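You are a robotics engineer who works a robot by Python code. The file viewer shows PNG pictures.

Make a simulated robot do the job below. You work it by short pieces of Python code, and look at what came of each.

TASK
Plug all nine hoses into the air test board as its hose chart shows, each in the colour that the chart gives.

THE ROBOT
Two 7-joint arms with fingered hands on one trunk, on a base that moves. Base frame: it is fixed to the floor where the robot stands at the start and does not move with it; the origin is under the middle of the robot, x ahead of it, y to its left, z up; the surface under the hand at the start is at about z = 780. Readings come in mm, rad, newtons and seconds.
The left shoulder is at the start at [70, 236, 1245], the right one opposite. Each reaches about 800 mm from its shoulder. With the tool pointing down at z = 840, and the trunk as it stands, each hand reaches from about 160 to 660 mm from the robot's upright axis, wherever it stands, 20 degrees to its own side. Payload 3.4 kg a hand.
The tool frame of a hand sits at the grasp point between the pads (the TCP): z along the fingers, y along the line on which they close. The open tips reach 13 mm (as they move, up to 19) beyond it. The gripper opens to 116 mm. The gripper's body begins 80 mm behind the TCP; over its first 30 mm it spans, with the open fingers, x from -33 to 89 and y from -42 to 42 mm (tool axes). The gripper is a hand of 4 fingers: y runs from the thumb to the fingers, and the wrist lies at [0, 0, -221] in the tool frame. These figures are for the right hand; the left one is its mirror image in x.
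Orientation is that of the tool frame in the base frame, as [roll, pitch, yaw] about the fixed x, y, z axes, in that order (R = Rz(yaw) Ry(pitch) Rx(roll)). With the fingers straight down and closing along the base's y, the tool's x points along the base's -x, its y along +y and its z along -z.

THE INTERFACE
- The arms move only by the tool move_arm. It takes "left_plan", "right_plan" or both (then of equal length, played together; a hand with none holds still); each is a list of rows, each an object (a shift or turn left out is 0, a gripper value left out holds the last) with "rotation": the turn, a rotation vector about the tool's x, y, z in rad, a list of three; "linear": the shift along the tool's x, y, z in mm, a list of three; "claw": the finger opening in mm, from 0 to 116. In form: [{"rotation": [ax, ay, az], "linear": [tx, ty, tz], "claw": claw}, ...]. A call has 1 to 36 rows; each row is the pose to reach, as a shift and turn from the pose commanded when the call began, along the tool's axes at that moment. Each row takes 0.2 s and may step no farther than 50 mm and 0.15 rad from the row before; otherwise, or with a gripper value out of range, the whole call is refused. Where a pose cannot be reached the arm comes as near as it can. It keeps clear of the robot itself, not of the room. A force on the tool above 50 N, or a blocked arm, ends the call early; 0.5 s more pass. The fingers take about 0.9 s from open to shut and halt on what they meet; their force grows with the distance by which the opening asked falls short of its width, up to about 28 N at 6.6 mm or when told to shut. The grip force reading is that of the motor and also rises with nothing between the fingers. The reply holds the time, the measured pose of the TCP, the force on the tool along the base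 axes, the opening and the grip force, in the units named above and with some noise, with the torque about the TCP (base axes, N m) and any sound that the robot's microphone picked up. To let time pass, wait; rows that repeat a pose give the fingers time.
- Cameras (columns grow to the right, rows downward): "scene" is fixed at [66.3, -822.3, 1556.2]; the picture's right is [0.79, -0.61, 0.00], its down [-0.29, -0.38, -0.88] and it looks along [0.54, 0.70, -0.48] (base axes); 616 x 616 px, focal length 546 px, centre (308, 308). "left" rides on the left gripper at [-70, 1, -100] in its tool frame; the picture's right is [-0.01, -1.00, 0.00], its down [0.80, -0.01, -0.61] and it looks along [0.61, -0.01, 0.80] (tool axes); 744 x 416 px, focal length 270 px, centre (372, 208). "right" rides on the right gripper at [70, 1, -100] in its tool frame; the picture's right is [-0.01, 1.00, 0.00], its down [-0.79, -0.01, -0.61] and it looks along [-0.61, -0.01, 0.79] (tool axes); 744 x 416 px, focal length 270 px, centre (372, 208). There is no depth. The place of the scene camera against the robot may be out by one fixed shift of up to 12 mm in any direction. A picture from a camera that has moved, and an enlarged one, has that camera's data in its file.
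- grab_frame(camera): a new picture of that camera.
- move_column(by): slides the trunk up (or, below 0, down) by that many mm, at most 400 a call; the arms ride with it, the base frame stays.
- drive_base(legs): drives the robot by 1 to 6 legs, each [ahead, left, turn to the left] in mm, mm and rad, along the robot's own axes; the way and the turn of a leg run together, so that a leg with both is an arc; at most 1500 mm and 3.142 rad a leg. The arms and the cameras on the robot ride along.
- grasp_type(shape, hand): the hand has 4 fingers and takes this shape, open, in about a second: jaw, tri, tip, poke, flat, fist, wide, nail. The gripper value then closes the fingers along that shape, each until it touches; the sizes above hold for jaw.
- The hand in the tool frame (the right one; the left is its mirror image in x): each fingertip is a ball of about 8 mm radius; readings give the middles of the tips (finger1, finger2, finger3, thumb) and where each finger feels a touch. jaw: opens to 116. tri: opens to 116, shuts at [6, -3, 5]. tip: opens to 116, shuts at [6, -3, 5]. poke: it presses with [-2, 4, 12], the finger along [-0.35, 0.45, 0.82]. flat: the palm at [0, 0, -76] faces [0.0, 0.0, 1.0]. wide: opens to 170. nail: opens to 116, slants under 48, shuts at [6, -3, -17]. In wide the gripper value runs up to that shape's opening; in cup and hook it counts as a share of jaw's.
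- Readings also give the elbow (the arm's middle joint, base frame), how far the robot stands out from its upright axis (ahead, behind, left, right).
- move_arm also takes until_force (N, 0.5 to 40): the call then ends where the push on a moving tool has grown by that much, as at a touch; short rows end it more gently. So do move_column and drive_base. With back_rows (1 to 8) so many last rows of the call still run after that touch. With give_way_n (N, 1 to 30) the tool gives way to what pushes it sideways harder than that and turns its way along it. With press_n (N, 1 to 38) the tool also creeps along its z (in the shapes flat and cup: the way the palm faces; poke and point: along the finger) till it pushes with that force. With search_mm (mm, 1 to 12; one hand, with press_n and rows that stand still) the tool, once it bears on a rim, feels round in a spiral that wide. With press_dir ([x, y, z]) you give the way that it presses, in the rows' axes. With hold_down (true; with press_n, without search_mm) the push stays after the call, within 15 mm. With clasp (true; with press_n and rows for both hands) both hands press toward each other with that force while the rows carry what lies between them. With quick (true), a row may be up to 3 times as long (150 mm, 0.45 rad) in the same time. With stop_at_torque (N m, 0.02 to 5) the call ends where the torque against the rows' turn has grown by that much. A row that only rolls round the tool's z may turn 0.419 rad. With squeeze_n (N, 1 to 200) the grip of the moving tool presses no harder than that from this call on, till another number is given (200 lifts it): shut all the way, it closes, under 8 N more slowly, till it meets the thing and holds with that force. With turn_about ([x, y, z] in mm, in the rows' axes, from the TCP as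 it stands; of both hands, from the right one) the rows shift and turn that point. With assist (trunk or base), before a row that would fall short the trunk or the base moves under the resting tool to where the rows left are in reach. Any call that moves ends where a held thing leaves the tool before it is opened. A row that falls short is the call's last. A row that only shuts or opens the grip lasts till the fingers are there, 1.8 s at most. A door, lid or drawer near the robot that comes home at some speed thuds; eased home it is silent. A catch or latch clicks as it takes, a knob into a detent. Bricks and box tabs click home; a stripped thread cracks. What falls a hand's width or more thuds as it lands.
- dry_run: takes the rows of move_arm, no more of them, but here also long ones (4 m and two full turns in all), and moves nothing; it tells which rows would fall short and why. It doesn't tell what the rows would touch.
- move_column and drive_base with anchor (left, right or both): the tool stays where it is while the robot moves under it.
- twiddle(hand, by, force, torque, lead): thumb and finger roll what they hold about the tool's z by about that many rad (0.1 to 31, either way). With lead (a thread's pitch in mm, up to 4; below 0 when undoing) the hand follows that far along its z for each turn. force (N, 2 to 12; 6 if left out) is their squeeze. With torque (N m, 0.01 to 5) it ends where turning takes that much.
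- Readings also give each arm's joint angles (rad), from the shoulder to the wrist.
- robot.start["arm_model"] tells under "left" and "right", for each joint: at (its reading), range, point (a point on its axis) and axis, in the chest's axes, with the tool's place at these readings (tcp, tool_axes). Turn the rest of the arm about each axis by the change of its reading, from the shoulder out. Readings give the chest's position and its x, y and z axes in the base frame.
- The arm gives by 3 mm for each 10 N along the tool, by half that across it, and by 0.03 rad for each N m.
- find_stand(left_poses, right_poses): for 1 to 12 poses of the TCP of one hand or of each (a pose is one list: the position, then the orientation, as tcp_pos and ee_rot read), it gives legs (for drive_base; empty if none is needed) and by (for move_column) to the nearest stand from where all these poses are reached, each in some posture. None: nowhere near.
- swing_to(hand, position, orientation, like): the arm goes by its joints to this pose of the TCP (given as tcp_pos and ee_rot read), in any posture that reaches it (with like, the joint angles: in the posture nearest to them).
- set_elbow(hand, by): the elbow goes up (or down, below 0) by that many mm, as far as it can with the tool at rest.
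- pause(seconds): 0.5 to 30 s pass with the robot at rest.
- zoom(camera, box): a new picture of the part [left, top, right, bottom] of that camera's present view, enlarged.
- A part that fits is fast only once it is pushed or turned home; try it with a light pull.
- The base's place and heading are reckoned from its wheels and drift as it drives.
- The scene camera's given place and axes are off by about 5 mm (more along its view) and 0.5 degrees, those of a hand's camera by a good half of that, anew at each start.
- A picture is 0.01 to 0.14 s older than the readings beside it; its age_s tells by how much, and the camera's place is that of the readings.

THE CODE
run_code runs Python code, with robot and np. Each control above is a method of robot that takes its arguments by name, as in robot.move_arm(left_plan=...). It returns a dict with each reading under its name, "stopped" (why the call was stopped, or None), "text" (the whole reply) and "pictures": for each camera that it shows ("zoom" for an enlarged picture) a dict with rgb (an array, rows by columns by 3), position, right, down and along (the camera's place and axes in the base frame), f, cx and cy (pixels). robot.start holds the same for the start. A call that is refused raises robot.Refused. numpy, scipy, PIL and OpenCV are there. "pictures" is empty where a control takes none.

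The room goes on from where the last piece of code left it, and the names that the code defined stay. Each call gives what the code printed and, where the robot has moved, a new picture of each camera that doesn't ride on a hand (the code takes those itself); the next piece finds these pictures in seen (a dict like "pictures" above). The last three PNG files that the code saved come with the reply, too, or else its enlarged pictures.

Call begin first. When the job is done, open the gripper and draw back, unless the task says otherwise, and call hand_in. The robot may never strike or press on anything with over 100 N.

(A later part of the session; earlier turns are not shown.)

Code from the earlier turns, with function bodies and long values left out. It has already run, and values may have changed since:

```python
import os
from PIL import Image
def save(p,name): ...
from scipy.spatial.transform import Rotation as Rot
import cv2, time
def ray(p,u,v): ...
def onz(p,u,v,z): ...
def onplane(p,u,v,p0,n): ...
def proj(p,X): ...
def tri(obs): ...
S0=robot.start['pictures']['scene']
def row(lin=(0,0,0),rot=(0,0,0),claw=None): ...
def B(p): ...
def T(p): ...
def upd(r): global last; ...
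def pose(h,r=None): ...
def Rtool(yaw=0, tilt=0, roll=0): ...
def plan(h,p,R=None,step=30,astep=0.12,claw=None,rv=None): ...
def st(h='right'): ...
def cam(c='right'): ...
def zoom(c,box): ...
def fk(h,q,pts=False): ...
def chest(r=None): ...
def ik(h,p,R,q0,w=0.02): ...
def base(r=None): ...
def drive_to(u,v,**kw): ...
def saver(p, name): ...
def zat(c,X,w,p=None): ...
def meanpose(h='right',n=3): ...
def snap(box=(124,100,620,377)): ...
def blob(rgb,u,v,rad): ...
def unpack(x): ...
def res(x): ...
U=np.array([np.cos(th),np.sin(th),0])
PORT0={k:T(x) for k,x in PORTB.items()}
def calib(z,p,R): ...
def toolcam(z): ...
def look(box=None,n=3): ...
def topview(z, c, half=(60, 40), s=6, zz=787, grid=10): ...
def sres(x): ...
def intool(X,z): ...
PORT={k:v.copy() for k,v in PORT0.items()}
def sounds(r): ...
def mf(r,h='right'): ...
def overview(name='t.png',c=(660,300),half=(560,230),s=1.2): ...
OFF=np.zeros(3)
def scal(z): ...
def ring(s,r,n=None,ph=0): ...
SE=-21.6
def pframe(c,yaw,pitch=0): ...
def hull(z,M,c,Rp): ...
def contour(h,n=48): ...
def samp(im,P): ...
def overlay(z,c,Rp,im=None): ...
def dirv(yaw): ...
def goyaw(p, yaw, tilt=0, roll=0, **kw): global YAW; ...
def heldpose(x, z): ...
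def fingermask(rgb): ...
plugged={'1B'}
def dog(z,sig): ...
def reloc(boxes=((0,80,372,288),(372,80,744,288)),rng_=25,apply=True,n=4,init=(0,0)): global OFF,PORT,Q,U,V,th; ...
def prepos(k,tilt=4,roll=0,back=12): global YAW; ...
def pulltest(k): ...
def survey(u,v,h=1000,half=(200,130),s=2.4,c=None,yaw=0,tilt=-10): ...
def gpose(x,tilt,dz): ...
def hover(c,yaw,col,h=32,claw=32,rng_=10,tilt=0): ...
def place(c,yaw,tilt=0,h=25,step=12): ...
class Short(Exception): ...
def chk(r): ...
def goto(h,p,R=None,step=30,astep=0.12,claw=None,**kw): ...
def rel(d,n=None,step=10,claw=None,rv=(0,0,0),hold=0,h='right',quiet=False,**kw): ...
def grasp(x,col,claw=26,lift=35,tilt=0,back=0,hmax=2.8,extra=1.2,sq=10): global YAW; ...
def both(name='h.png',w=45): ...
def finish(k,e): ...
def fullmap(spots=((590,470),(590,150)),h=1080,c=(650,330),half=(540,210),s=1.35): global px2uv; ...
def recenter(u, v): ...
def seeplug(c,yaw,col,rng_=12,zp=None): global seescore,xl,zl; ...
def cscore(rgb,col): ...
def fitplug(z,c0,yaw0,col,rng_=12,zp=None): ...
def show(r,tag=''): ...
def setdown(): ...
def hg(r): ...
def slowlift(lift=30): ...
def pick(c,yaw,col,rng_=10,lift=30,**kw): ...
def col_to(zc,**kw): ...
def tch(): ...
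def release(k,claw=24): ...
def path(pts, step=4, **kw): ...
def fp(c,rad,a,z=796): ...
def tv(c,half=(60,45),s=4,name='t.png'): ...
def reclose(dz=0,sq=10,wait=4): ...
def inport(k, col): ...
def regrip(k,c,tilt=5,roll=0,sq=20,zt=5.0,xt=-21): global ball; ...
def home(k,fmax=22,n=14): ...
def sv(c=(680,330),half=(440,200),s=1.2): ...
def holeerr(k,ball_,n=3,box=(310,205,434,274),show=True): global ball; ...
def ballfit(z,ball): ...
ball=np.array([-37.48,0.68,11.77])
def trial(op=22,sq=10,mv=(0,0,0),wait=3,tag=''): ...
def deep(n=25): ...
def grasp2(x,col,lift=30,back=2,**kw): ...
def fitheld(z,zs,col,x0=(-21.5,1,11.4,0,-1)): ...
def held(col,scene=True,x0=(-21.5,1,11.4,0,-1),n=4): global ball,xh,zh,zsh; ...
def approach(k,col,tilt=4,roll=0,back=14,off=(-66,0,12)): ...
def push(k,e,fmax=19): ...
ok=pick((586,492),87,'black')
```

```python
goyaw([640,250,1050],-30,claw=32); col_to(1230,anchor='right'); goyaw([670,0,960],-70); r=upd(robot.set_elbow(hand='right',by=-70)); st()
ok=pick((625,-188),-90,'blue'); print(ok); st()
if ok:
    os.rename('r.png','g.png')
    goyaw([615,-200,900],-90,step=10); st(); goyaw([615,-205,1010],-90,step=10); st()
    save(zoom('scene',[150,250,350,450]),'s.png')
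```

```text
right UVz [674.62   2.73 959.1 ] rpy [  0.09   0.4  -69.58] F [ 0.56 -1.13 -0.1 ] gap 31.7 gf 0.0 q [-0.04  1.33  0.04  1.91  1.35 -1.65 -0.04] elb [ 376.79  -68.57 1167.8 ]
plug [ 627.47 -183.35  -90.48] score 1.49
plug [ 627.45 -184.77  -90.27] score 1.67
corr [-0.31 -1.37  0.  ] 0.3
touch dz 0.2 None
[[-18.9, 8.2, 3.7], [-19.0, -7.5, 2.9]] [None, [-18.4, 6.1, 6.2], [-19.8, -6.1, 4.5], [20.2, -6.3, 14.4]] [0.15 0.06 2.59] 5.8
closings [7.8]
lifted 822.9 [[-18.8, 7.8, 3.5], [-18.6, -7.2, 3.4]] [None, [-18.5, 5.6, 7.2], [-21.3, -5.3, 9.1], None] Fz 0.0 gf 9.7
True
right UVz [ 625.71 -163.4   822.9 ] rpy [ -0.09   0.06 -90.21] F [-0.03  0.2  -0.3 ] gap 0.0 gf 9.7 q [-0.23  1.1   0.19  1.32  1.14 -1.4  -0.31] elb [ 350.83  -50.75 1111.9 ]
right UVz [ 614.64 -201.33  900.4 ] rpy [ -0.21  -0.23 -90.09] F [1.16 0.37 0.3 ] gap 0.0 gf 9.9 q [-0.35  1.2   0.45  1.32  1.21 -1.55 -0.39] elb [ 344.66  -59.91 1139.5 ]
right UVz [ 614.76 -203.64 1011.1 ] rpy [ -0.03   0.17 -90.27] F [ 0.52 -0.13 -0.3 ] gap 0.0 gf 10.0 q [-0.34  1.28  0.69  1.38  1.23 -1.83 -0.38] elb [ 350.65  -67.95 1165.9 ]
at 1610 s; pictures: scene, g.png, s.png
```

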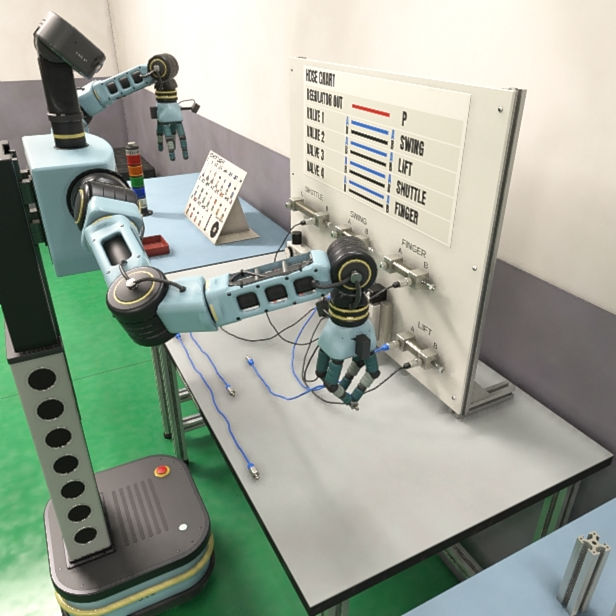

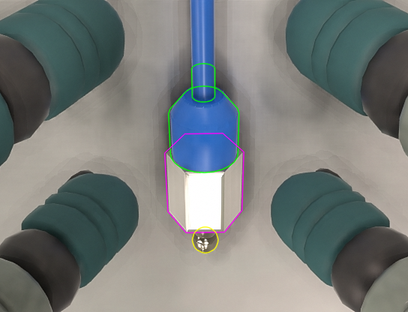

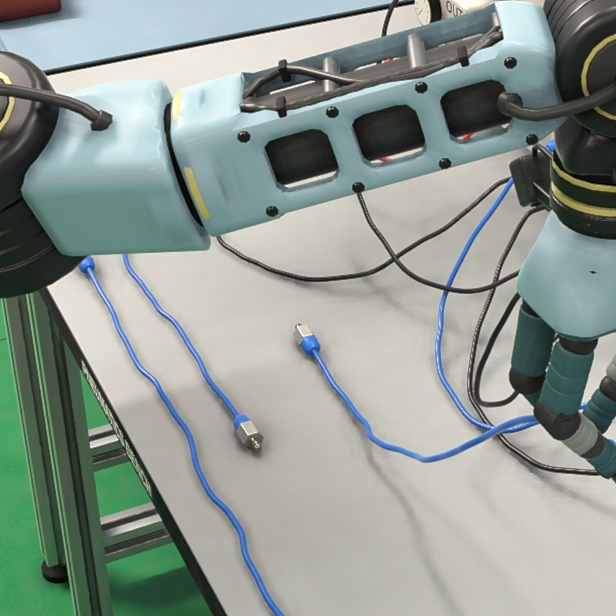

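```python
goyaw([660,-80,1000],-85,step=12); st(); goyaw([665,100,1030],-50,step=12); st(); goyaw([720,150,1000],-10,step=12); st()
e=approach('4A','blue'); st()
```

```text
right UVz [ 659.11  -79.97 1000.6 ] rpy [ -0.09  -0.23 -84.82] F [-0.52  0.13  0.  ] gap 0.0 gf 9.3 q [-0.34  1.34  0.49  1.75  1.38 -1.74 -0.03] elb [ 357.42  -68.7  1177.7 ]
right UVz [ 665.05   99.95 1030.  ] rpy [  0.44  -0.11 -49.93] F [ 0.57 -0.42  0.  ] gap 0.0 gf 10.4 q [-0.39  1.85  0.36  2.14  1.76 -1.39 -0.04] elb [ 406.16  -63.39 1297.7 ]
right UVz [718.77 150.51 999.3 ] rpy [-0.21  0.11 -9.77] F [0.78 0.21 0.9 ] gap 0.0 gf 9.9 q [-0.78  2.2   0.59  1.95  1.89 -1.16 -0.68] elb [ 485.96  -12.96 1336.3 ]
held [-21.43   1.12  10.72  -1.29   1.89] ball [-38.11   0.75  10.17] score 1.07
ball [-38.11   0.75  10.17] -> [-37.97   0.55  10.45] 1.0
hole seen-model [ 0.   -1.2   0.42] r mm 3.21 hole-ball [14.63  0.45  1.23]
right UVz [820.7  141.87 918.8 ] rpy [ 0.21 -4.01  0.95] F [-0.31 -0.65 -0.1 ] gap 0.0 gf 9.7 q [-1.15  2.46  0.63  1.48  1.99 -0.92 -1.07] elb [ 566.01   39.92 1297.7 ]
at 1629 s; pictures: scene, r.png
```

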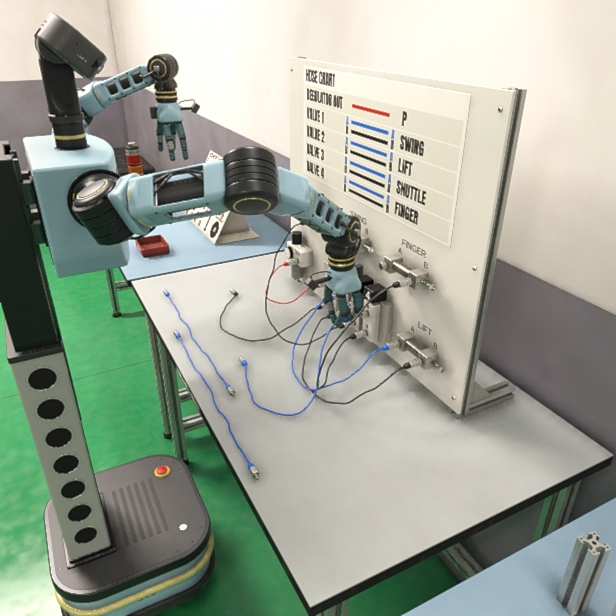

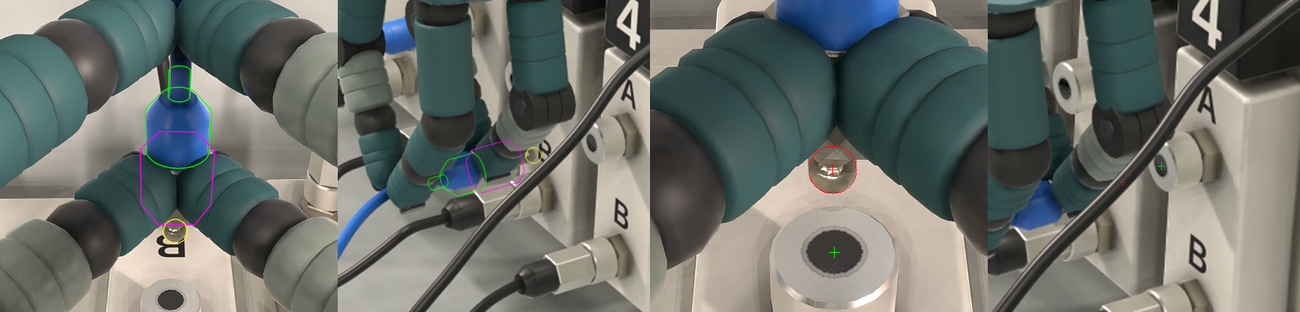

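```python
rel([-10,0,0],step=5); col_to(1130,anchor='right'); st()
p,R=pose('right'); print(robot.dry_run(right_plan=plan('right',p+U*45,step=5))['text'].split('\n')[0])
e=prepos('4A',4,0,14); st()
if np.abs(e[1:]).max()<2.5:
    if finish('4A',e): goyaw([700,160,1030],0,0); st()
os.remove('r.png')
```

```text
right UVz [810.52 143.15 920.4 ] rpy [ 0.26 -3.9   0.89] F [-0.04 -1.12  0.1 ] gap 0.0 gf 9.8 q [-0.91  2.4   0.64  1.58  2.05 -1.11 -1.07] elb [ 532.13   28.85 1245.1 ]
every row is in reach
ball [-37.97   0.55  10.45] -> [-37.97   0.55  10.45] 1.0
hole seen-model [ 0.   -1.95  0.46] r mm 3.23 hole-ball [14.73 -0.38  0.86]
right UVz [820.52 141.74 919.2 ] rpy [-0.38 -4.07  1.35] F [ 0.57  0.28 -0.7 ] gap 0.0 gf 9.3 q [-0.94  2.43  0.65  1.52  2.05 -1.11 -1.1 ] elb [ 538.29   34.57 1245.  ]
HEARD snap
-4.7:-0.0,-0.1,0.0 | -2.3:0.4,0.1,0.1 | -1.4:0.2,-0.3,-0.5 | 0.1:-1.2,-0.9,-0.6 | 1.0:-3.3,-1.4,0.3 | 2.4:-4.5,-0.3,-0.8 | 4.0:-4.7,-0.2,-0.2 | 4.5:-5.8,-0.9,-0.1 | 5.1:-7.6,-1.0,1.1 | 6.7:-10.0,0.2,0.3 | 7.2:-11.3,0.0,0.6 | 8.1:-13.5,0.2,1.6 | 11.8:-10.5,-0.6,1.4
snapped True
pull b [8.7 0.8 0.5] F [ 6.9 -1.5  1. ]
holds True
right UVz [ 701.97  159.34 1029.9 ] rpy [-0.09 -0.46 -0.14] F [ 0.66 -1.12  0.6 ] gap 25.5 gf 0.0 q [-0.47  2.19  0.63  1.96  2.1  -1.43 -0.88] elb [ 447.67  -15.78 1277.3 ]
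at 1663 s; pictures: scene, p.png
```

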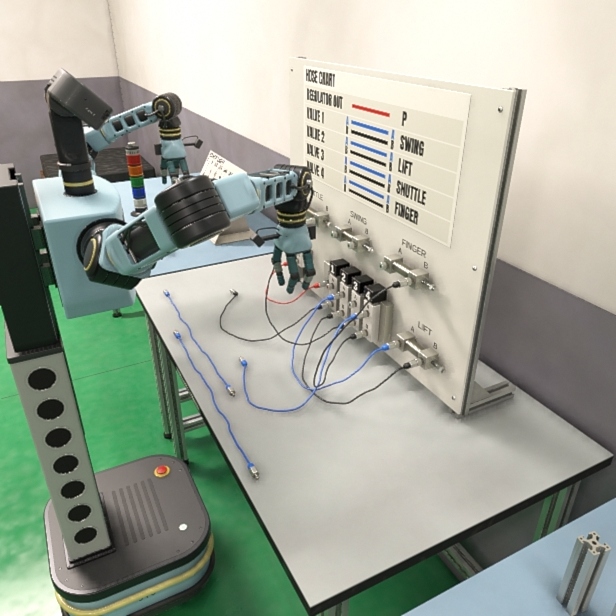

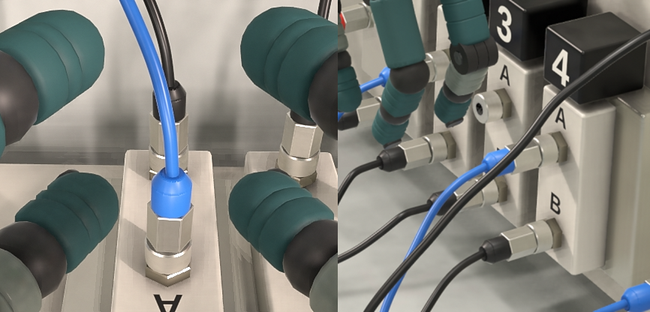

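```python
r=upd(robot.move_column(by=170)); goyaw([630,30,1170],0,0); st()
R=Rtool(0,0); tgt=B([660,60,1130])
r=upd(robot.swing_to(hand='right',position=[float(a) for a in tgt],orientation=[float(a) for a in Rot.from_matrix(R).as_euler('xyz')],like=[1.6,1.3,-1.55,2.05,1.6,-1.7,-1.0])); st(); print(r['stopped'])
z=survey(660,240,1020,c=(640,230),half=(200,110),s=2,tilt=-10); st()
```

```text
right UVz [ 631.34   30.82 1172.6 ] rpy [ 0.32 -0.23 -0.14] F [ 0.25 -1.07 -0.5 ] gap 25.4 gf 0.0 q [-0.03  1.37  0.45  2.1   1.6  -2.02 -1.08] elb [ 375.38  -72.82 1255.7 ]
right UVz [ 660.09   60.26 1129.5 ] rpy [0.09 0.23 0.03] F [ 0.07  0.92 -0.2 ] gap 25.4 gf 0.2 q [ 0.82  1.52 -0.67  2.08  1.62 -1.72 -1.02] elb [ 386.15  -72.6  1308.3 ]
None
right UVz [ 661.34  239.82 1019.  ] rpy [ 0.03  9.8  -0.14] F [ 0.88  0.23 -0.6 ] gap 115.5 gf 0.1 q [ 0.87  0.89 -1.01  2.02  1.33 -1.83 -0.56] elb [ 505.78    3.89 1201.8 ]
at 1673 s; pictures: scene, t.png
```

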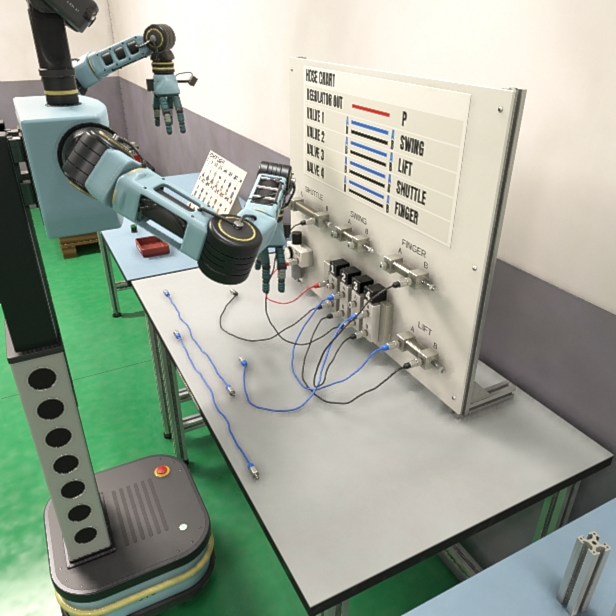

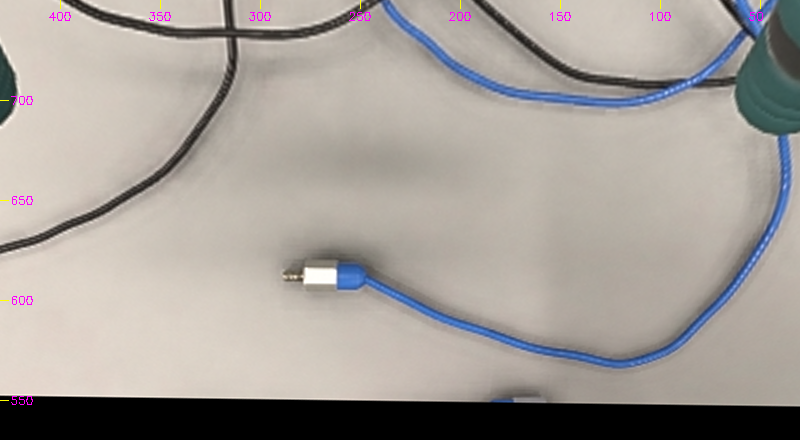

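```python
ok=pick((612,270),87,'blue'); print(ok); st()
if ok:
    os.rename('r.png','g.png')
    goyaw([640,240,950],70,step=12,astep=0.1); st(); goyaw([700,170,1075],30,step=14,astep=0.1); goyaw([770,100,1085],5,step=14,astep=0.1); st()
    e=approach('FA','blue',tilt=2); st()
```

```text
plug [611.07 268.57  89.64] score 1.4
plug [610.16 268.85  89.42] score 1.5
corr [ 0.51 -1.32  0.  ] -0.0
touch dz 0.8 [None, None, [-18.9, -19.5, 13.7], None]
[[-19.8, 10.3, 2.9], [-18.5, -7.3, 3.6]] [None, [-17.8, 6.8, 4.2], [-18.7, -4.0, 4.5], None] [0.17 0.06 2.38] 5.0
closings [8.8]
lifted 824.1 [[-19.1, 10.0, 3.2], [-18.5, -6.8, 1.5]] [None, [-18.0, 6.6, 4.1], [-20.5, -2.6, 6.1], None] Fz 0.3 gf 4.8
True
right UVz [612.13 247.78 824.1 ] rpy [-0.15 -0.11 89.42] F [ 0.48  0.88 -0.1 ] gap 0.3 gf 4.8 q [ 0.64  0.91 -1.42  1.94  0.81 -1.25 -2.01] elb [ 467.24   -0.67 1162.3 ]
right UVz [640.39 237.25 949.4 ] rpy [ 0.03 -0.11 70.23] F [0.1  0.72 0.2 ] gap 0.3 gf 5.2 q [ 0.79  1.02 -1.21  2.17  1.07 -1.52 -1.71] elb [ 473.75  -18.74 1199.3 ]
right UVz [ 771.51   99.22 1085.6 ] rpy [0.03 0.17 5.25] F [ 0.   0.  -0.2] gap 0.3 gf 9.7 q [ 1.05  1.03 -0.91  1.67  1.33 -1.79 -1.15] elb [ 495.44  -20.71 1247.9 ]
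held [-21.09   2.25   8.66  -1.56  -3.02] ball [-37.76   1.79   9.54] score 1.0
ball [-37.76   1.79   9.54] -> [-37.99   1.38   9.08] 0.88
hole seen-model [0.   0.08 0.47] r mm 3.15 hole-ball [12.94 -0.59 -1.12]
right UVz [ 831.87   95.98 1063.9 ] rpy [ 0.26 -3.27  1.46] F [ 1.02  0.65 -0.2 ] gap 0.3 gf 9.5 q [ 1.1   0.87 -0.94  1.4   1.21 -1.7  -1.21] elb [ 528.      4.63 1239.5 ]
at 1710 s; pictures: scene, g.png, r.png
```

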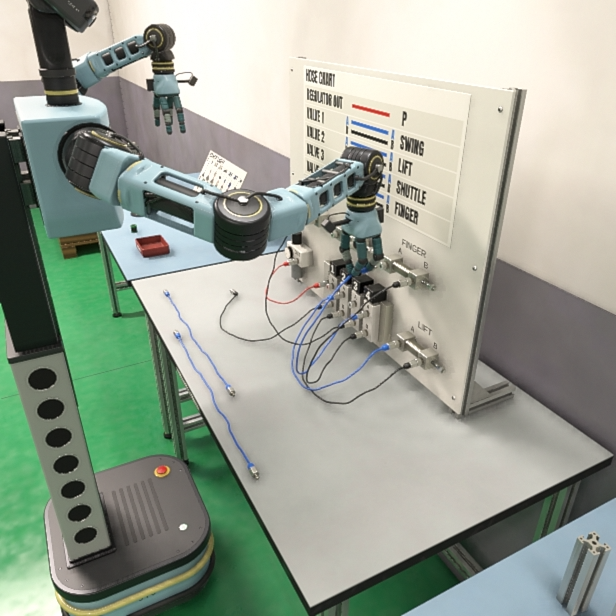

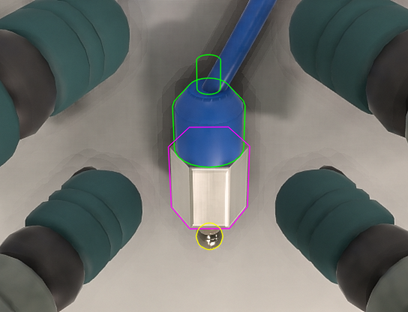

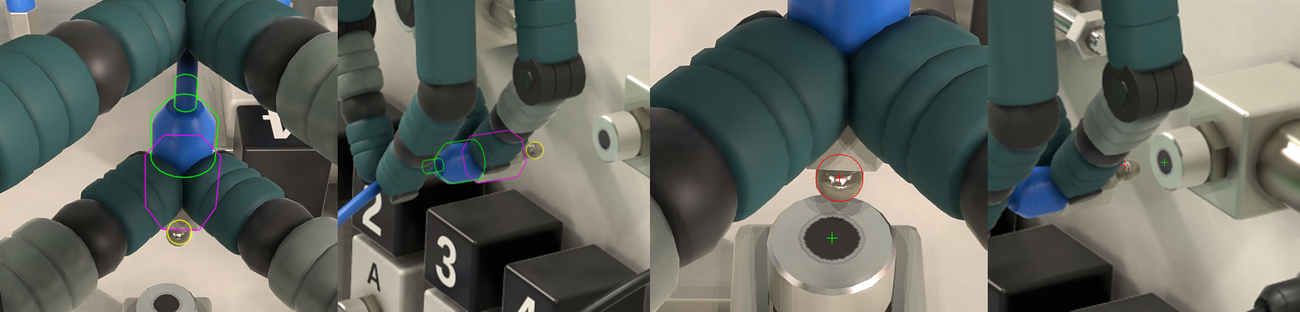

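```python
if finish('FA',np.array([12.3,-0.6,-0.6])):
    goyaw([700,200,1150],0,0); recenter(175,470); st()
    fullmap(((600,560),(600,300),(610,80)),h=1050,c=(620,330),half=(540,190),s=1.2); st()
```

```text
HEARD snap
-4.1:0.0,-0.0,0.1 | -2.1:0.1,0.1,0.1 | -2.6:-1.0,0.1,-0.4 | -1.4:-2.6,1.0,0.1 | 1.3:-3.6,0.6,0.3 | 2.5:-4.5,1.0,0.3 | 2.9:-5.3,0.7,-0.1 | 3.5:-8.3,0.3,0.4 | 4.7:-10.5,0.3,0.2 | 5.9:-11.6,-0.0,0.8 | 5.9:-13.6,0.1,0.3 | 9.4:-10.3,-0.5,1.7
snapped True
pull b [ 8.1 -1.4  1.9] F [5.4 0.8 0.4]
holds True
base (array([191.02, 471.16]), -0.141) None
right UVz [ 610.68  238.79 1150.6 ] rpy [0.02 0.23 0.09] F [ 1.46 -0.3  -0.3 ] gap 25.0 gf 0.1 q [ 1.29  1.02 -1.06  2.04  1.56 -1.88 -0.6 ] elb [ 421.63   16.08 1283.3 ]
right UVz [ 612.3   76.7 1047.7] rpy [ 0.09 18.11  0.15] F [-0.37 -0.25  0.7 ] gap 114.4 gf 0.1 q [ 1.26  1.18 -1.33  1.56  1.57 -1.81 -1.19] elb [ 385.88   -3.85 1277.6 ]
at 1747 s; pictures: scene, p.png, t.png
```

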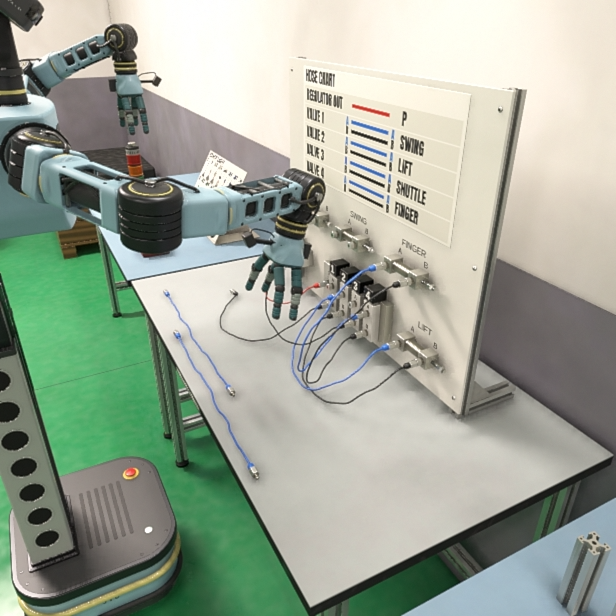

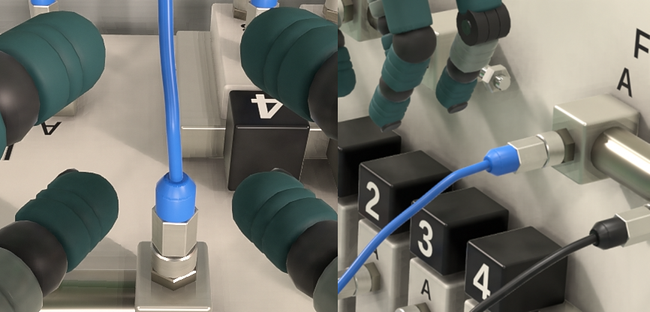

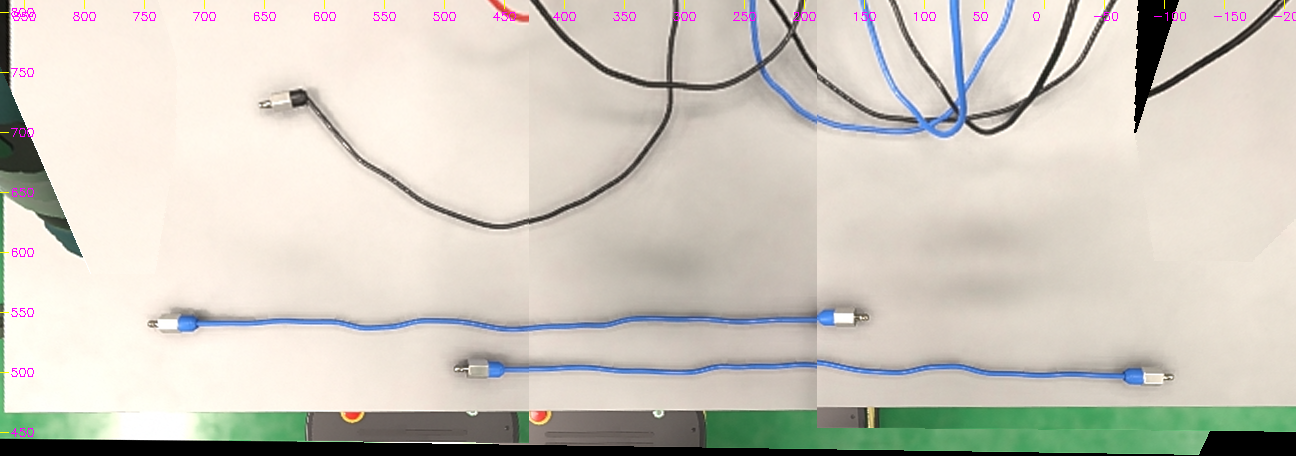

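```python
goyaw([590,200,950],-60,claw=32); col_to(1240,anchor='right')
ok=pick((546,167),-90,'blue'); print(ok); st()
if ok:
    os.rename('r.png','g.png')
    goyaw([570,200,950],-90,step=10); r=upd(robot.move_column(by=100)); goyaw([580,200,1150],-90,step=10); st()
    save(zoom('scene',[150,250,350,450]),'s.png')
```

```text
plug [544.31 166.86 -89.33] score 1.61
plug [544.68 165.02 -89.55] score 1.66
corr [-0.63 -1.29  0.  ] -0.1
touch dz 0.6 [[17.1, 21.3, 14.1], None, None, None]
[[-19.6, 9.1, 2.4], [-18.7, -9.4, 2.4]] [[16.0, 8.8, 14.5], [-17.8, 5.9, 5.3], [-19.2, -7.0, 5.3], [20.2, -8.0, 15.0]] [-0.07 -0.14  4.3 ] 5.4
closings [9.2]
lifted 824.9 [[-18.9, 6.9, 2.1], [-19.4, -7.0, 2.0]] [None, [-17.4, 6.1, 8.4], [-22.4, -6.4, 9.0], None] Fz -0.0 gf 9.9
True
right UVz [542.86 187.23 824.9 ] rpy [ -0.09   0.23 -89.41] F [-0.11  0.08 -0.1 ] gap 0.1 gf 9.9 q [ 0.86  1.25 -1.45  2.06  1.09 -1.2   0.88] elb [ 349.16  -14.12 1172.1 ]
right UVz [ 580.7   200.28 1151.1 ] rpy [ -0.15   0.17 -89.92] F [ 0.54 -0.23 -0.3 ] gap 0.1 gf 9.9 q [ 1.25  1.25 -1.11  2.17  1.58 -1.75  0.89] elb [ 369.79  -15.73 1320.8 ]
at 1776 s; pictures: scene, g.png, s.png
```

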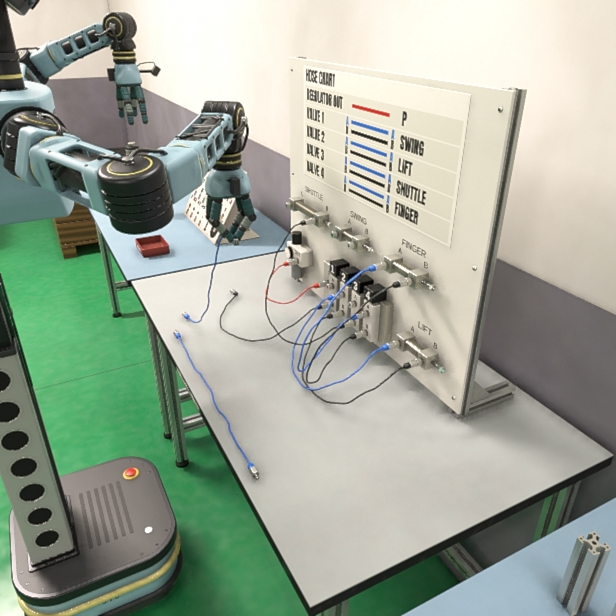

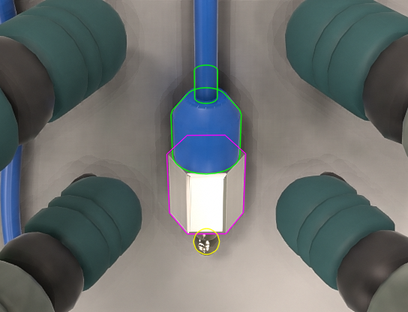

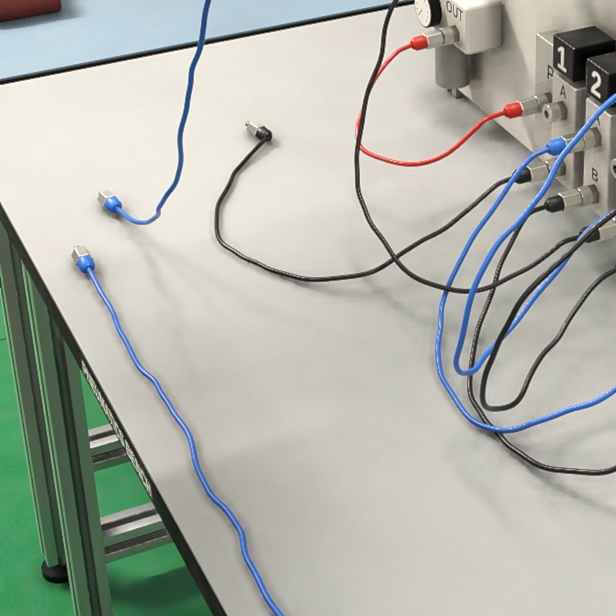

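```python
goyaw([610,250,1040],-50,step=12); recenter(268,470); goyaw([740,225,1020],0,step=12); col_to(1220,anchor='right'); st()
reloc(rng_=15,boxes=((372,100,744,308),(0,100,372,308))); 
```

```text
base (array([275.4 , 471.53]), -0.136) None
right UVz [ 739.56  225.28 1020.3 ] rpy [-0.38 -0.11 -0.2 ] F [-0.51  0.03 -0.3 ] gap 0.1 gf 10.0 q [ 1.37  1.   -1.26  1.87  1.5  -1.74 -0.72] elb [ 518.62   18.04 1195.1 ]
Traceback (most recent call last):
  File "code119", line 3, in <module>
    reloc(rng_=15,boxes=((372,100,744,308),(0,100,372,308)));
    ~~~~~^^^^^^^^^^^^^^^^^^^^^^^^^^^^^^^^^^^^^^^^^^^^^^^^^^^
  File "code35", line 25, in reloc
    s=least_squares(f,[best[1],best[2],0,0],loss='cauchy'); x=s.x
  File "code35", line 24, in f
    def f(x): return np.r_[np.concatenate([(proj(z,B(mv(PORT[k],x)))-[a,b])*dep/z['f']/0.2 for z,k,a,b,dep in ob]),(x[2]+OFF[2])/0.7,x[3]/0.02]
                           ~~~~~~~~~~~~~~^^^^^^^^^^^^^^^^^^^^^^^^^^^^^^^^^^^^^^^^^^^^^^^^^^^^^^^^^^^^^^^^^^^^^^^^^
ValueError: need at least one array to concatenate
at 1788 s; pictures: scene, 2094_zoom.png, 2095_zoom.png
```

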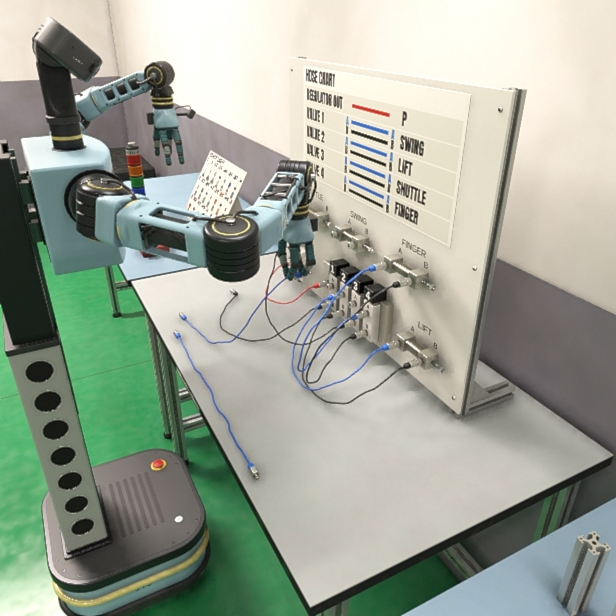

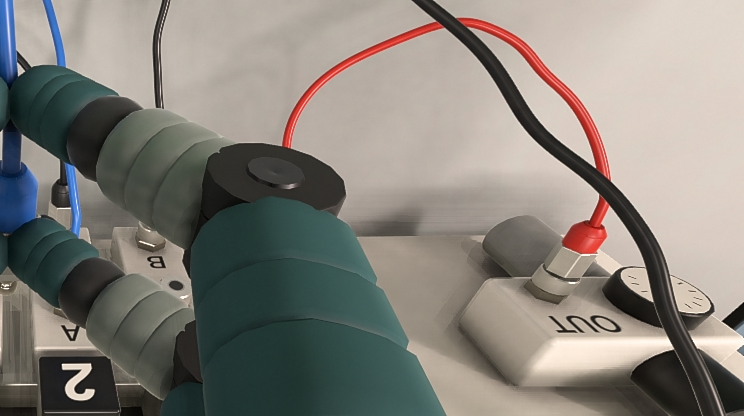

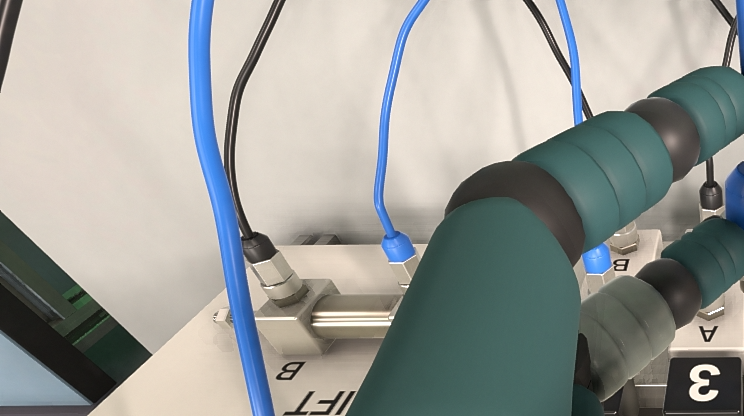

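```python
goyaw([705,272,1085],0,5,step=12); z=look((186,130,558,338)); im=np.array(z['rgb'])
for k in PORT:
    if k not in plugged: u,v=proj(z,B(PORT[k])); cv2.drawMarker(im,(int(u),int(v)),(0,255,0),0,10)
Image.fromarray(im).save('r.png')
```

```text
at 1792 s; pictures: scene, r.png
```

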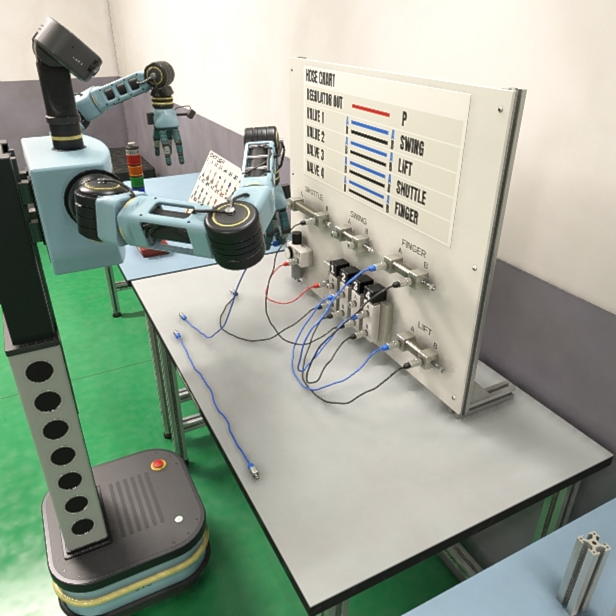

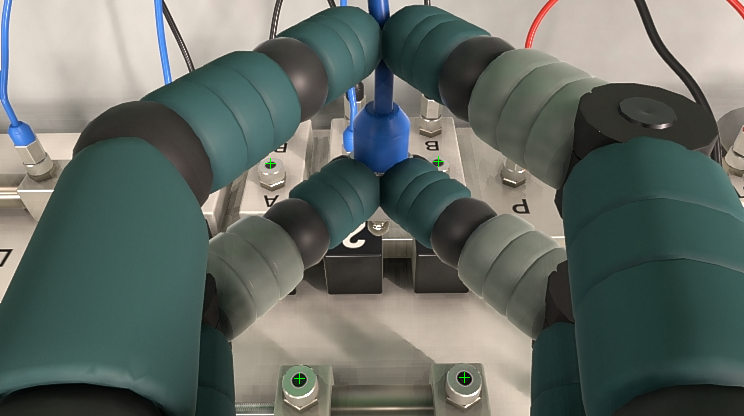

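```python
reloc(rng_=3,boxes=((186,130,558,338),)); os.remove('rl.png')
goyaw([745,205,990],0,step=12)
e=approach('3A','blue'); st()
```

```text
reloc ['SwA'] shift [ 1.01 -0.12  0.13] yaw 0.0 res mm [0.]
held [-20.48   0.85   9.81  -1.72  -1.01] ball [-37.17   0.35  10.11] score 1.2
ball [-37.17   0.35  10.11] -> [-37.27   0.54   9.92] 1.0
hole seen-model [0.   0.57 0.98] r mm 3.21 hole-ball [13.25  1.93  1.62]
right UVz [822.91 198.14 918.7 ] rpy [-0.15 -3.72  1.24] F [-0.1  -0.72 -0.2 ] gap 0.1 gf 10.0 q [ 1.23  0.84 -1.34  1.47  1.31 -1.47 -0.98] elb [ 541.24   47.92 1160.8 ]
at 1805 s; pictures: scene, r.png
```

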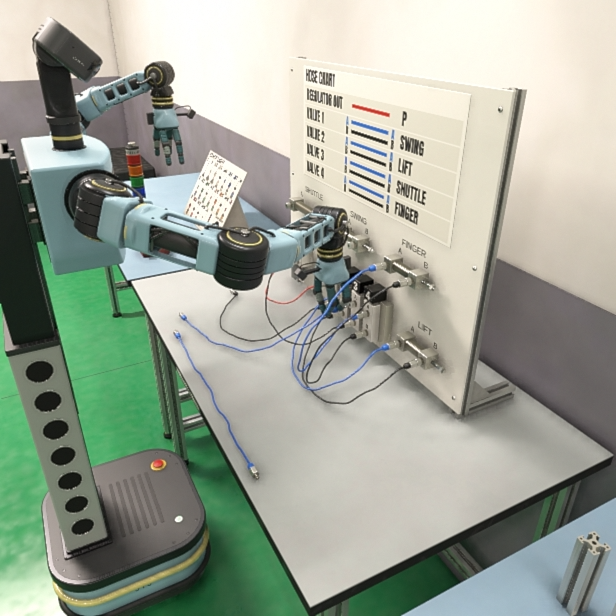

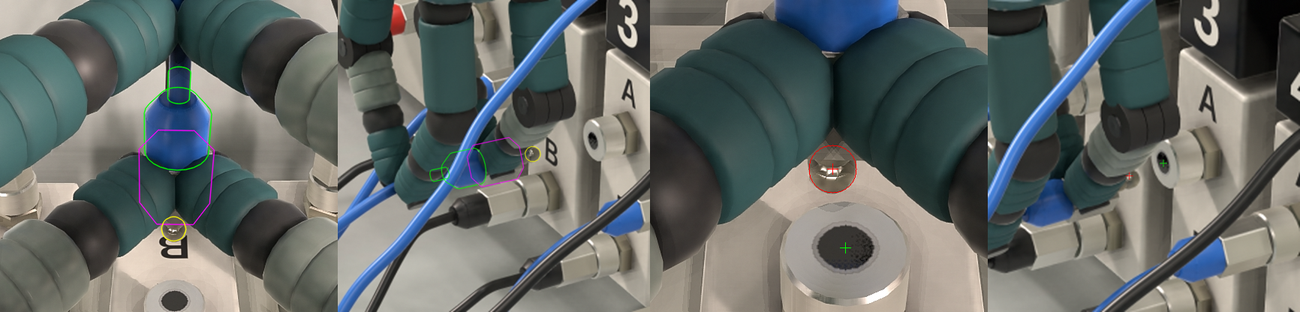

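```python
if finish('3A',np.array([14.0,1.9,1.1])):
    goyaw([730,230,1020],0,0); z=survey(640,530,1000,c=(620,520),half=(200,130),s=2,tilt=-12); st()
```

```text
HEARD snap
-3.3:0.2,-0.2,-0.1 | -1.3:0.0,-0.1,0.0 | -0.0:-0.2,-0.8,-0.2 | 1.2:-1.7,-0.5,-0.4 | 1.6:-3.4,0.2,-0.4 | 3.1:-4.4,-0.5,0.4 | 4.2:-6.3,-0.6,-0.5 | 5.3:-8.0,-0.6,-0.3 | 6.3:-10.1,-0.7,0.4 | 6.1:-11.5,-0.3,0.5 | 8.1:-13.4,0.3,0.7 | 9.9:-10.4,0.4,0.5
snapped True
pull b [9.4 1.7 1.2] F [ 5.2  0.3 -0.5]
holds True
right UVz [ 641.65  532.66 1003.2 ] rpy [ 0.21 12.09  0.03] F [0.78 0.21 0.1 ] gap 115.0 gf 0.0 q [ 1.36  0.09 -1.37  1.57  1.57 -1.77 -0.09] elb [ 616.89  238.46 1170.9 ]
at 1835 s; pictures: scene, p.png, t.png
```

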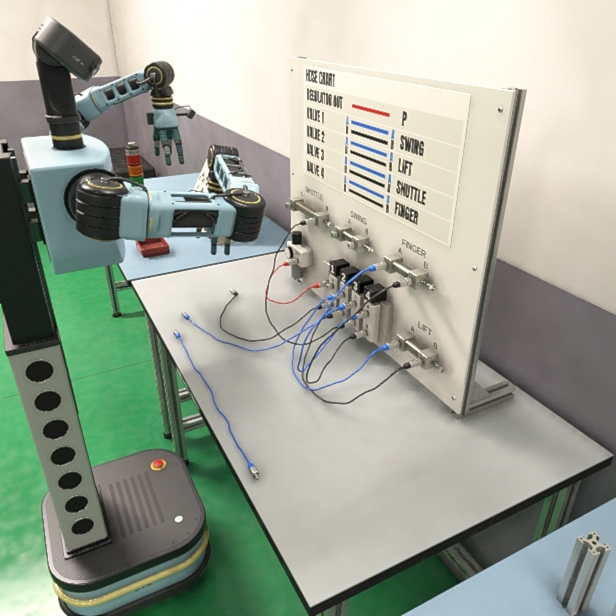

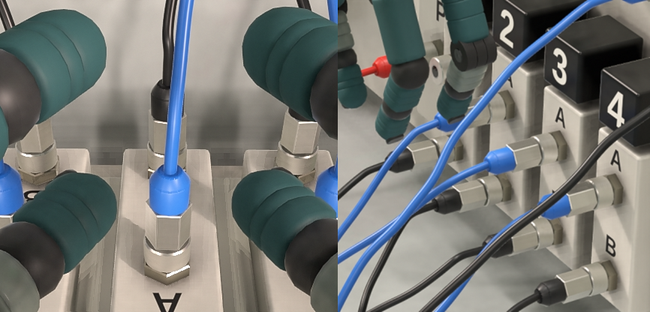

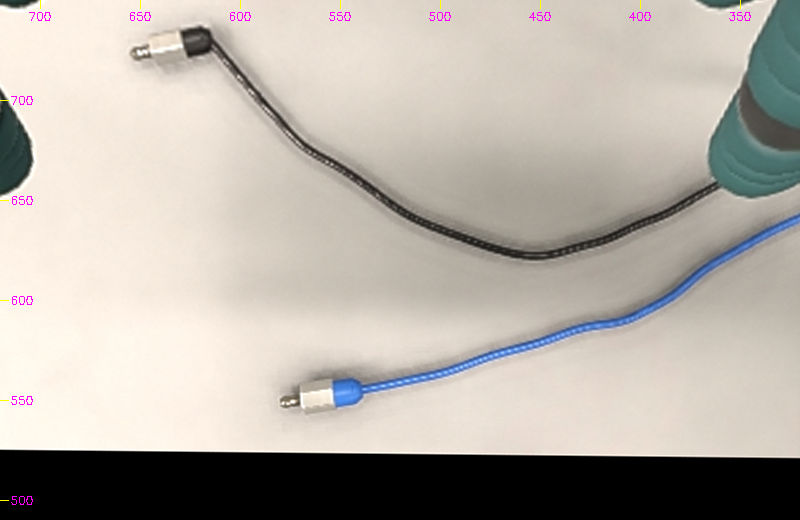

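```python
sc0=scal(dict(S0)); print('leg foot',T(onz(sc0,182,465,0)))
print('base corner',T(onz(sc0,190,470,300)),T(onz(sc0,205,545,300)),T(onz(sc0,150,452,300)),base())
def P6(p,R): return [float(a) for a in np.r_[B(p),Rot.from_matrix(R).as_euler('xyz')]]
r=robot.find_stand(right_poses=[P6([862,579,1067],Rtool(0,3)),P6([750,640,794],Rtool(0)),P6([735,620,794],Rtool(40))]); print(r['text'])
```

```text
leg foot [531.8  812.82   0.  ]
base corner [488.72 468.04 300.  ] [443.81 186.85 300.  ] [397.98 603.62 300.  ] (array([275.4 , 471.53]), -0.136)
legs: [[75.0, 75.0, 0.0], [0.0, 0.0, 0.262]]
by: 0.0
at 1835 s; pictures: scene
```

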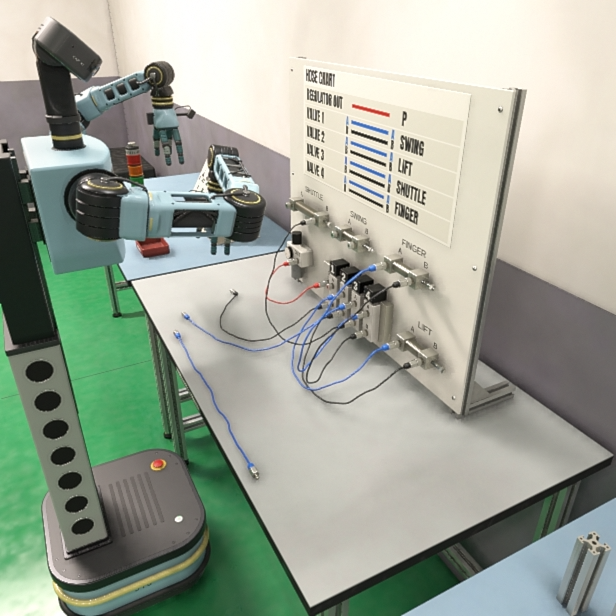

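```python
drive_to(292,545); col_to(1130)
goyaw([700,560,960],0,0,claw=116); reloc(rng_=12,boxes=((186,160,558,368),),apply=False) if False else None
for tg,R in (([862,579,1067],Rtool(0,3)),([752,640,794],Rtool(0))):
    print(robot.dry_run(right_plan=plan('right',B(tg),R))['text'].split('\n')[0])
goyaw([705,625,890],0,0,claw=60)
x=seeplug((727,637),100,'black',10); st()
```

```text
base (array([294.41, 541.81]), -0.142) None
every row is in reach
every row is in reach
plug [724.58 634.75 101.19] score 1.11
right UVz [704.51 625.53 888.9 ] rpy [-0.21 -0.11 -0.14] F [-0.85  0.28  0.2 ] gap 59.5 gf 0.1 q [ 1.45  0.03 -1.5   1.49  1.44 -1.63 -0.12] elb [ 636.37  326.67 1096.4 ]
at 1841 s; pictures: scene, r.png
```

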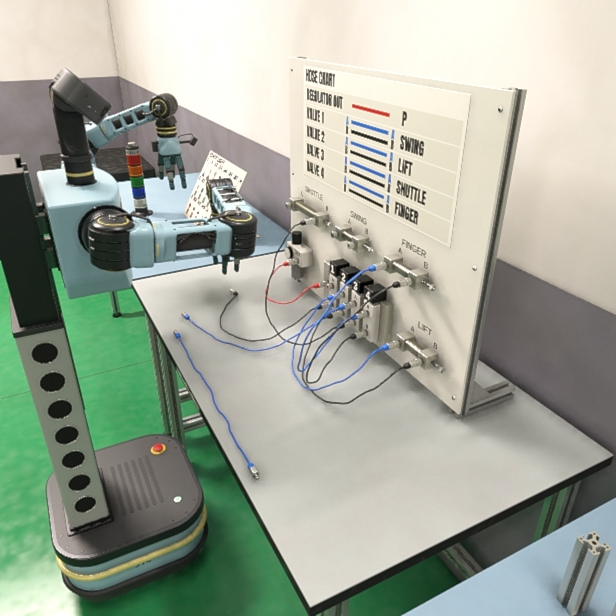

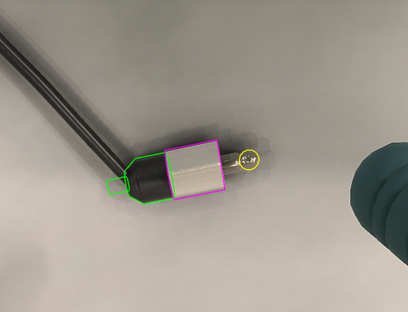

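```python
upd(robot.grasp_type(shape='poke',hand='right')); rel([0,0,0],n=1,claw=0,hold=2)
piv=x[:2]+SE*dirv(x[2])[:2]
goyaw(fp(piv,30,146,830),0,step=15); path([fp(piv,30,146,797)],step=3,until_force=3)
path([fp(piv,28,a,797) for a in (130,115,100,85,72,61)],step=3,until_force=5)
rel([-3,3,15],step=5); rel([-25,-10,75],step=15)
upd(robot.grasp_type(shape='jaw',hand='right'))
z=tv((730,615))
```

```text
at 1857 s; pictures: scene, t.png
```

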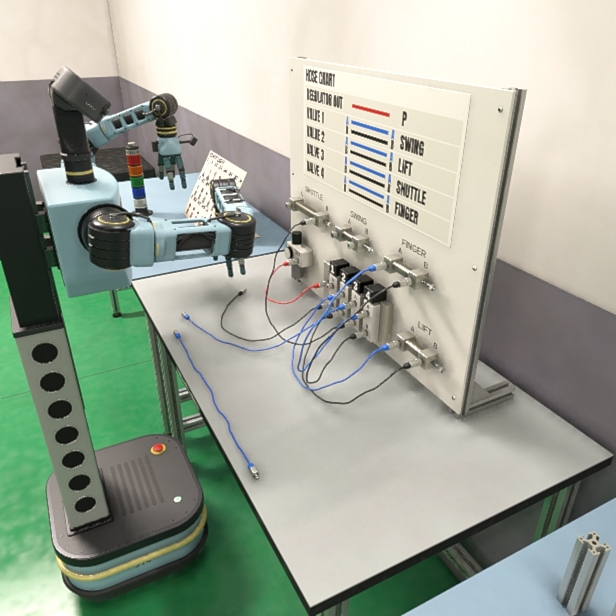

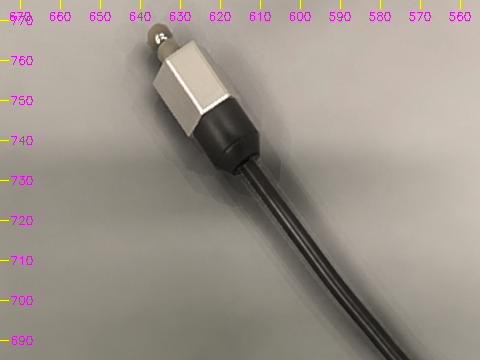

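```python
col_to(1220); goyaw([660,445,1110],0,8,claw=116)
reloc(rng_=8,boxes=((186,110,558,318),))
goyaw([600,520,950],50,claw=32); col_to(1180,anchor='right')
ok=pick((550,559),97,'blue'); print(ok); st()
```

```text
reloc ['1A'] shift [-0.77  2.24  0.13] yaw -0.0 res mm [0.]
plug [550.13 559.04  98.97] score 1.55
plug [550.12 560.7   99.41] score 1.67
corr [0.13 1.39 0.  ] 0.4
touch dz 0.5 [None, [-19.1, 20.6, 14.2], None, [18.8, -19.5, 14.6]]
[[-18.8, 8.3, 2.5], [-19.3, -8.1, 2.7]] [[16.6, 9.2, 14.6], [-18.1, 5.4, 3.4], [-19.6, -6.6, 4.6], [18.8, -7.4, 14.1]] [ 0.64 -0.13  5.8 ] 4.8
closings [8.2]
lifted 824.7 [[-19.2, 7.0, 3.1], [-18.9, -7.0, 3.1]] [None, [-19.0, 6.3, 8.8], [-21.9, -5.6, 8.8], None] Fz -0.0 gf 9.8
True
right UVz [555.52 538.81 824.7 ] rpy [-0.03  0.   99.39] F [-0.03  0.2   0.4 ] gap 0.2 gf 9.8 q [ 1.29  0.34 -1.83  2.15  1.15 -1.43 -1.43] elb [ 618.15  245.91 1101.4 ]
at 1886 s; pictures: scene, rl.png, r.png
```

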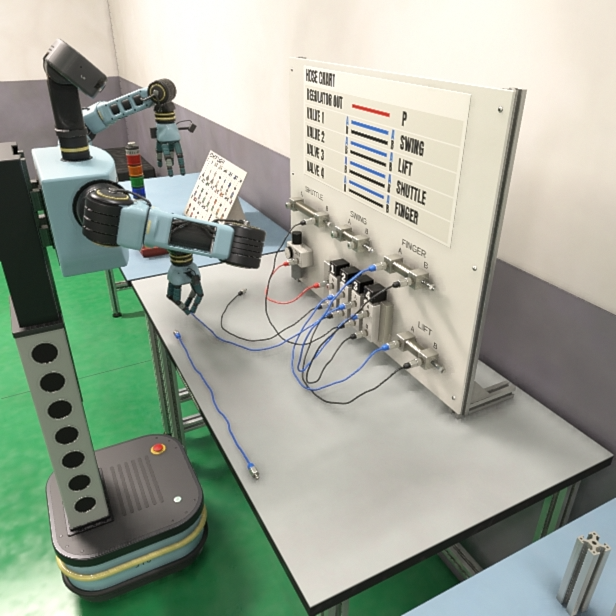

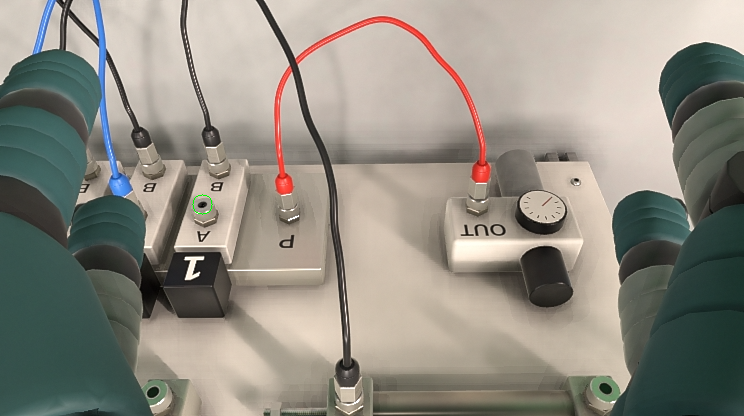

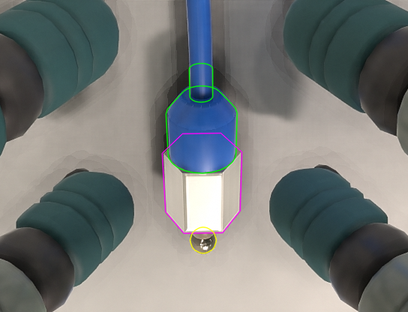

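```python
def fingermask(rgb):
    f=cv2.GaussianBlur(np.asarray(rgb).astype(np.float32),(0,0),1.5); s=f.sum(2)+1
    m=((f[...,1]-f[...,0])/s>0.06)&((f[...,2]-f[...,1])/s<0.05)&((f[...,2]-f[...,1])/s>-0.04)
    m=cv2.morphologyEx(m.astype(np.uint8),cv2.MORPH_OPEN,np.ones((11,11),np.uint8))
    return cv2.dilate(m,np.ones((7,7),np.uint8)).astype(np.float32)
def shift(d):
    global OFF,PORT
    OFF=OFF+np.asarray(d); PORT={k:v+OFF for k,v in PORT0.items()}
shift([-0.5,2,0])
goyaw([590,545,930],85,step=12,astep=0.1); col_to(1280); goyaw([690,570,1075],40,step=14,astep=0.1); goyaw([770,580,1080],5,step=14,astep=0.1); st()
e=approach('ShA','blue',tilt=3); st()
```

```text
right UVz [ 769.65  580.75 1080.2 ] rpy [ 0.21 -0.06  5.02] F [ 0.23 -0.17 -0.5 ] gap 0.2 gf 10.6 q [ 1.5   0.12 -1.43  1.36  1.47 -1.68 -0.43] elb [ 638.97  305.53 1270.5 ]
held [-20.47   0.39   9.3   -0.91  -2.41] ball [-37.15   0.12  10.  ] score 1.17
ball [-37.15   0.12  10.  ] -> [-37.2    0.02   9.91] 0.98
hole seen-model [-0.   -1.52 -0.69] r mm 3.21 hole-ball [14.6   0.47  0.92]
right UVz [ 831.23  578.19 1061.4 ] rpy [ 0.09 -3.09  0.6 ] F [-0.45  0.34 -0.2 ] gap 0.2 gf 9.6 q [ 1.49  0.03 -1.45  1.08  1.39 -1.61 -0.54] elb [ 635.65  327.48 1269.4 ]
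at 1902 s; pictures: scene, r.png
```

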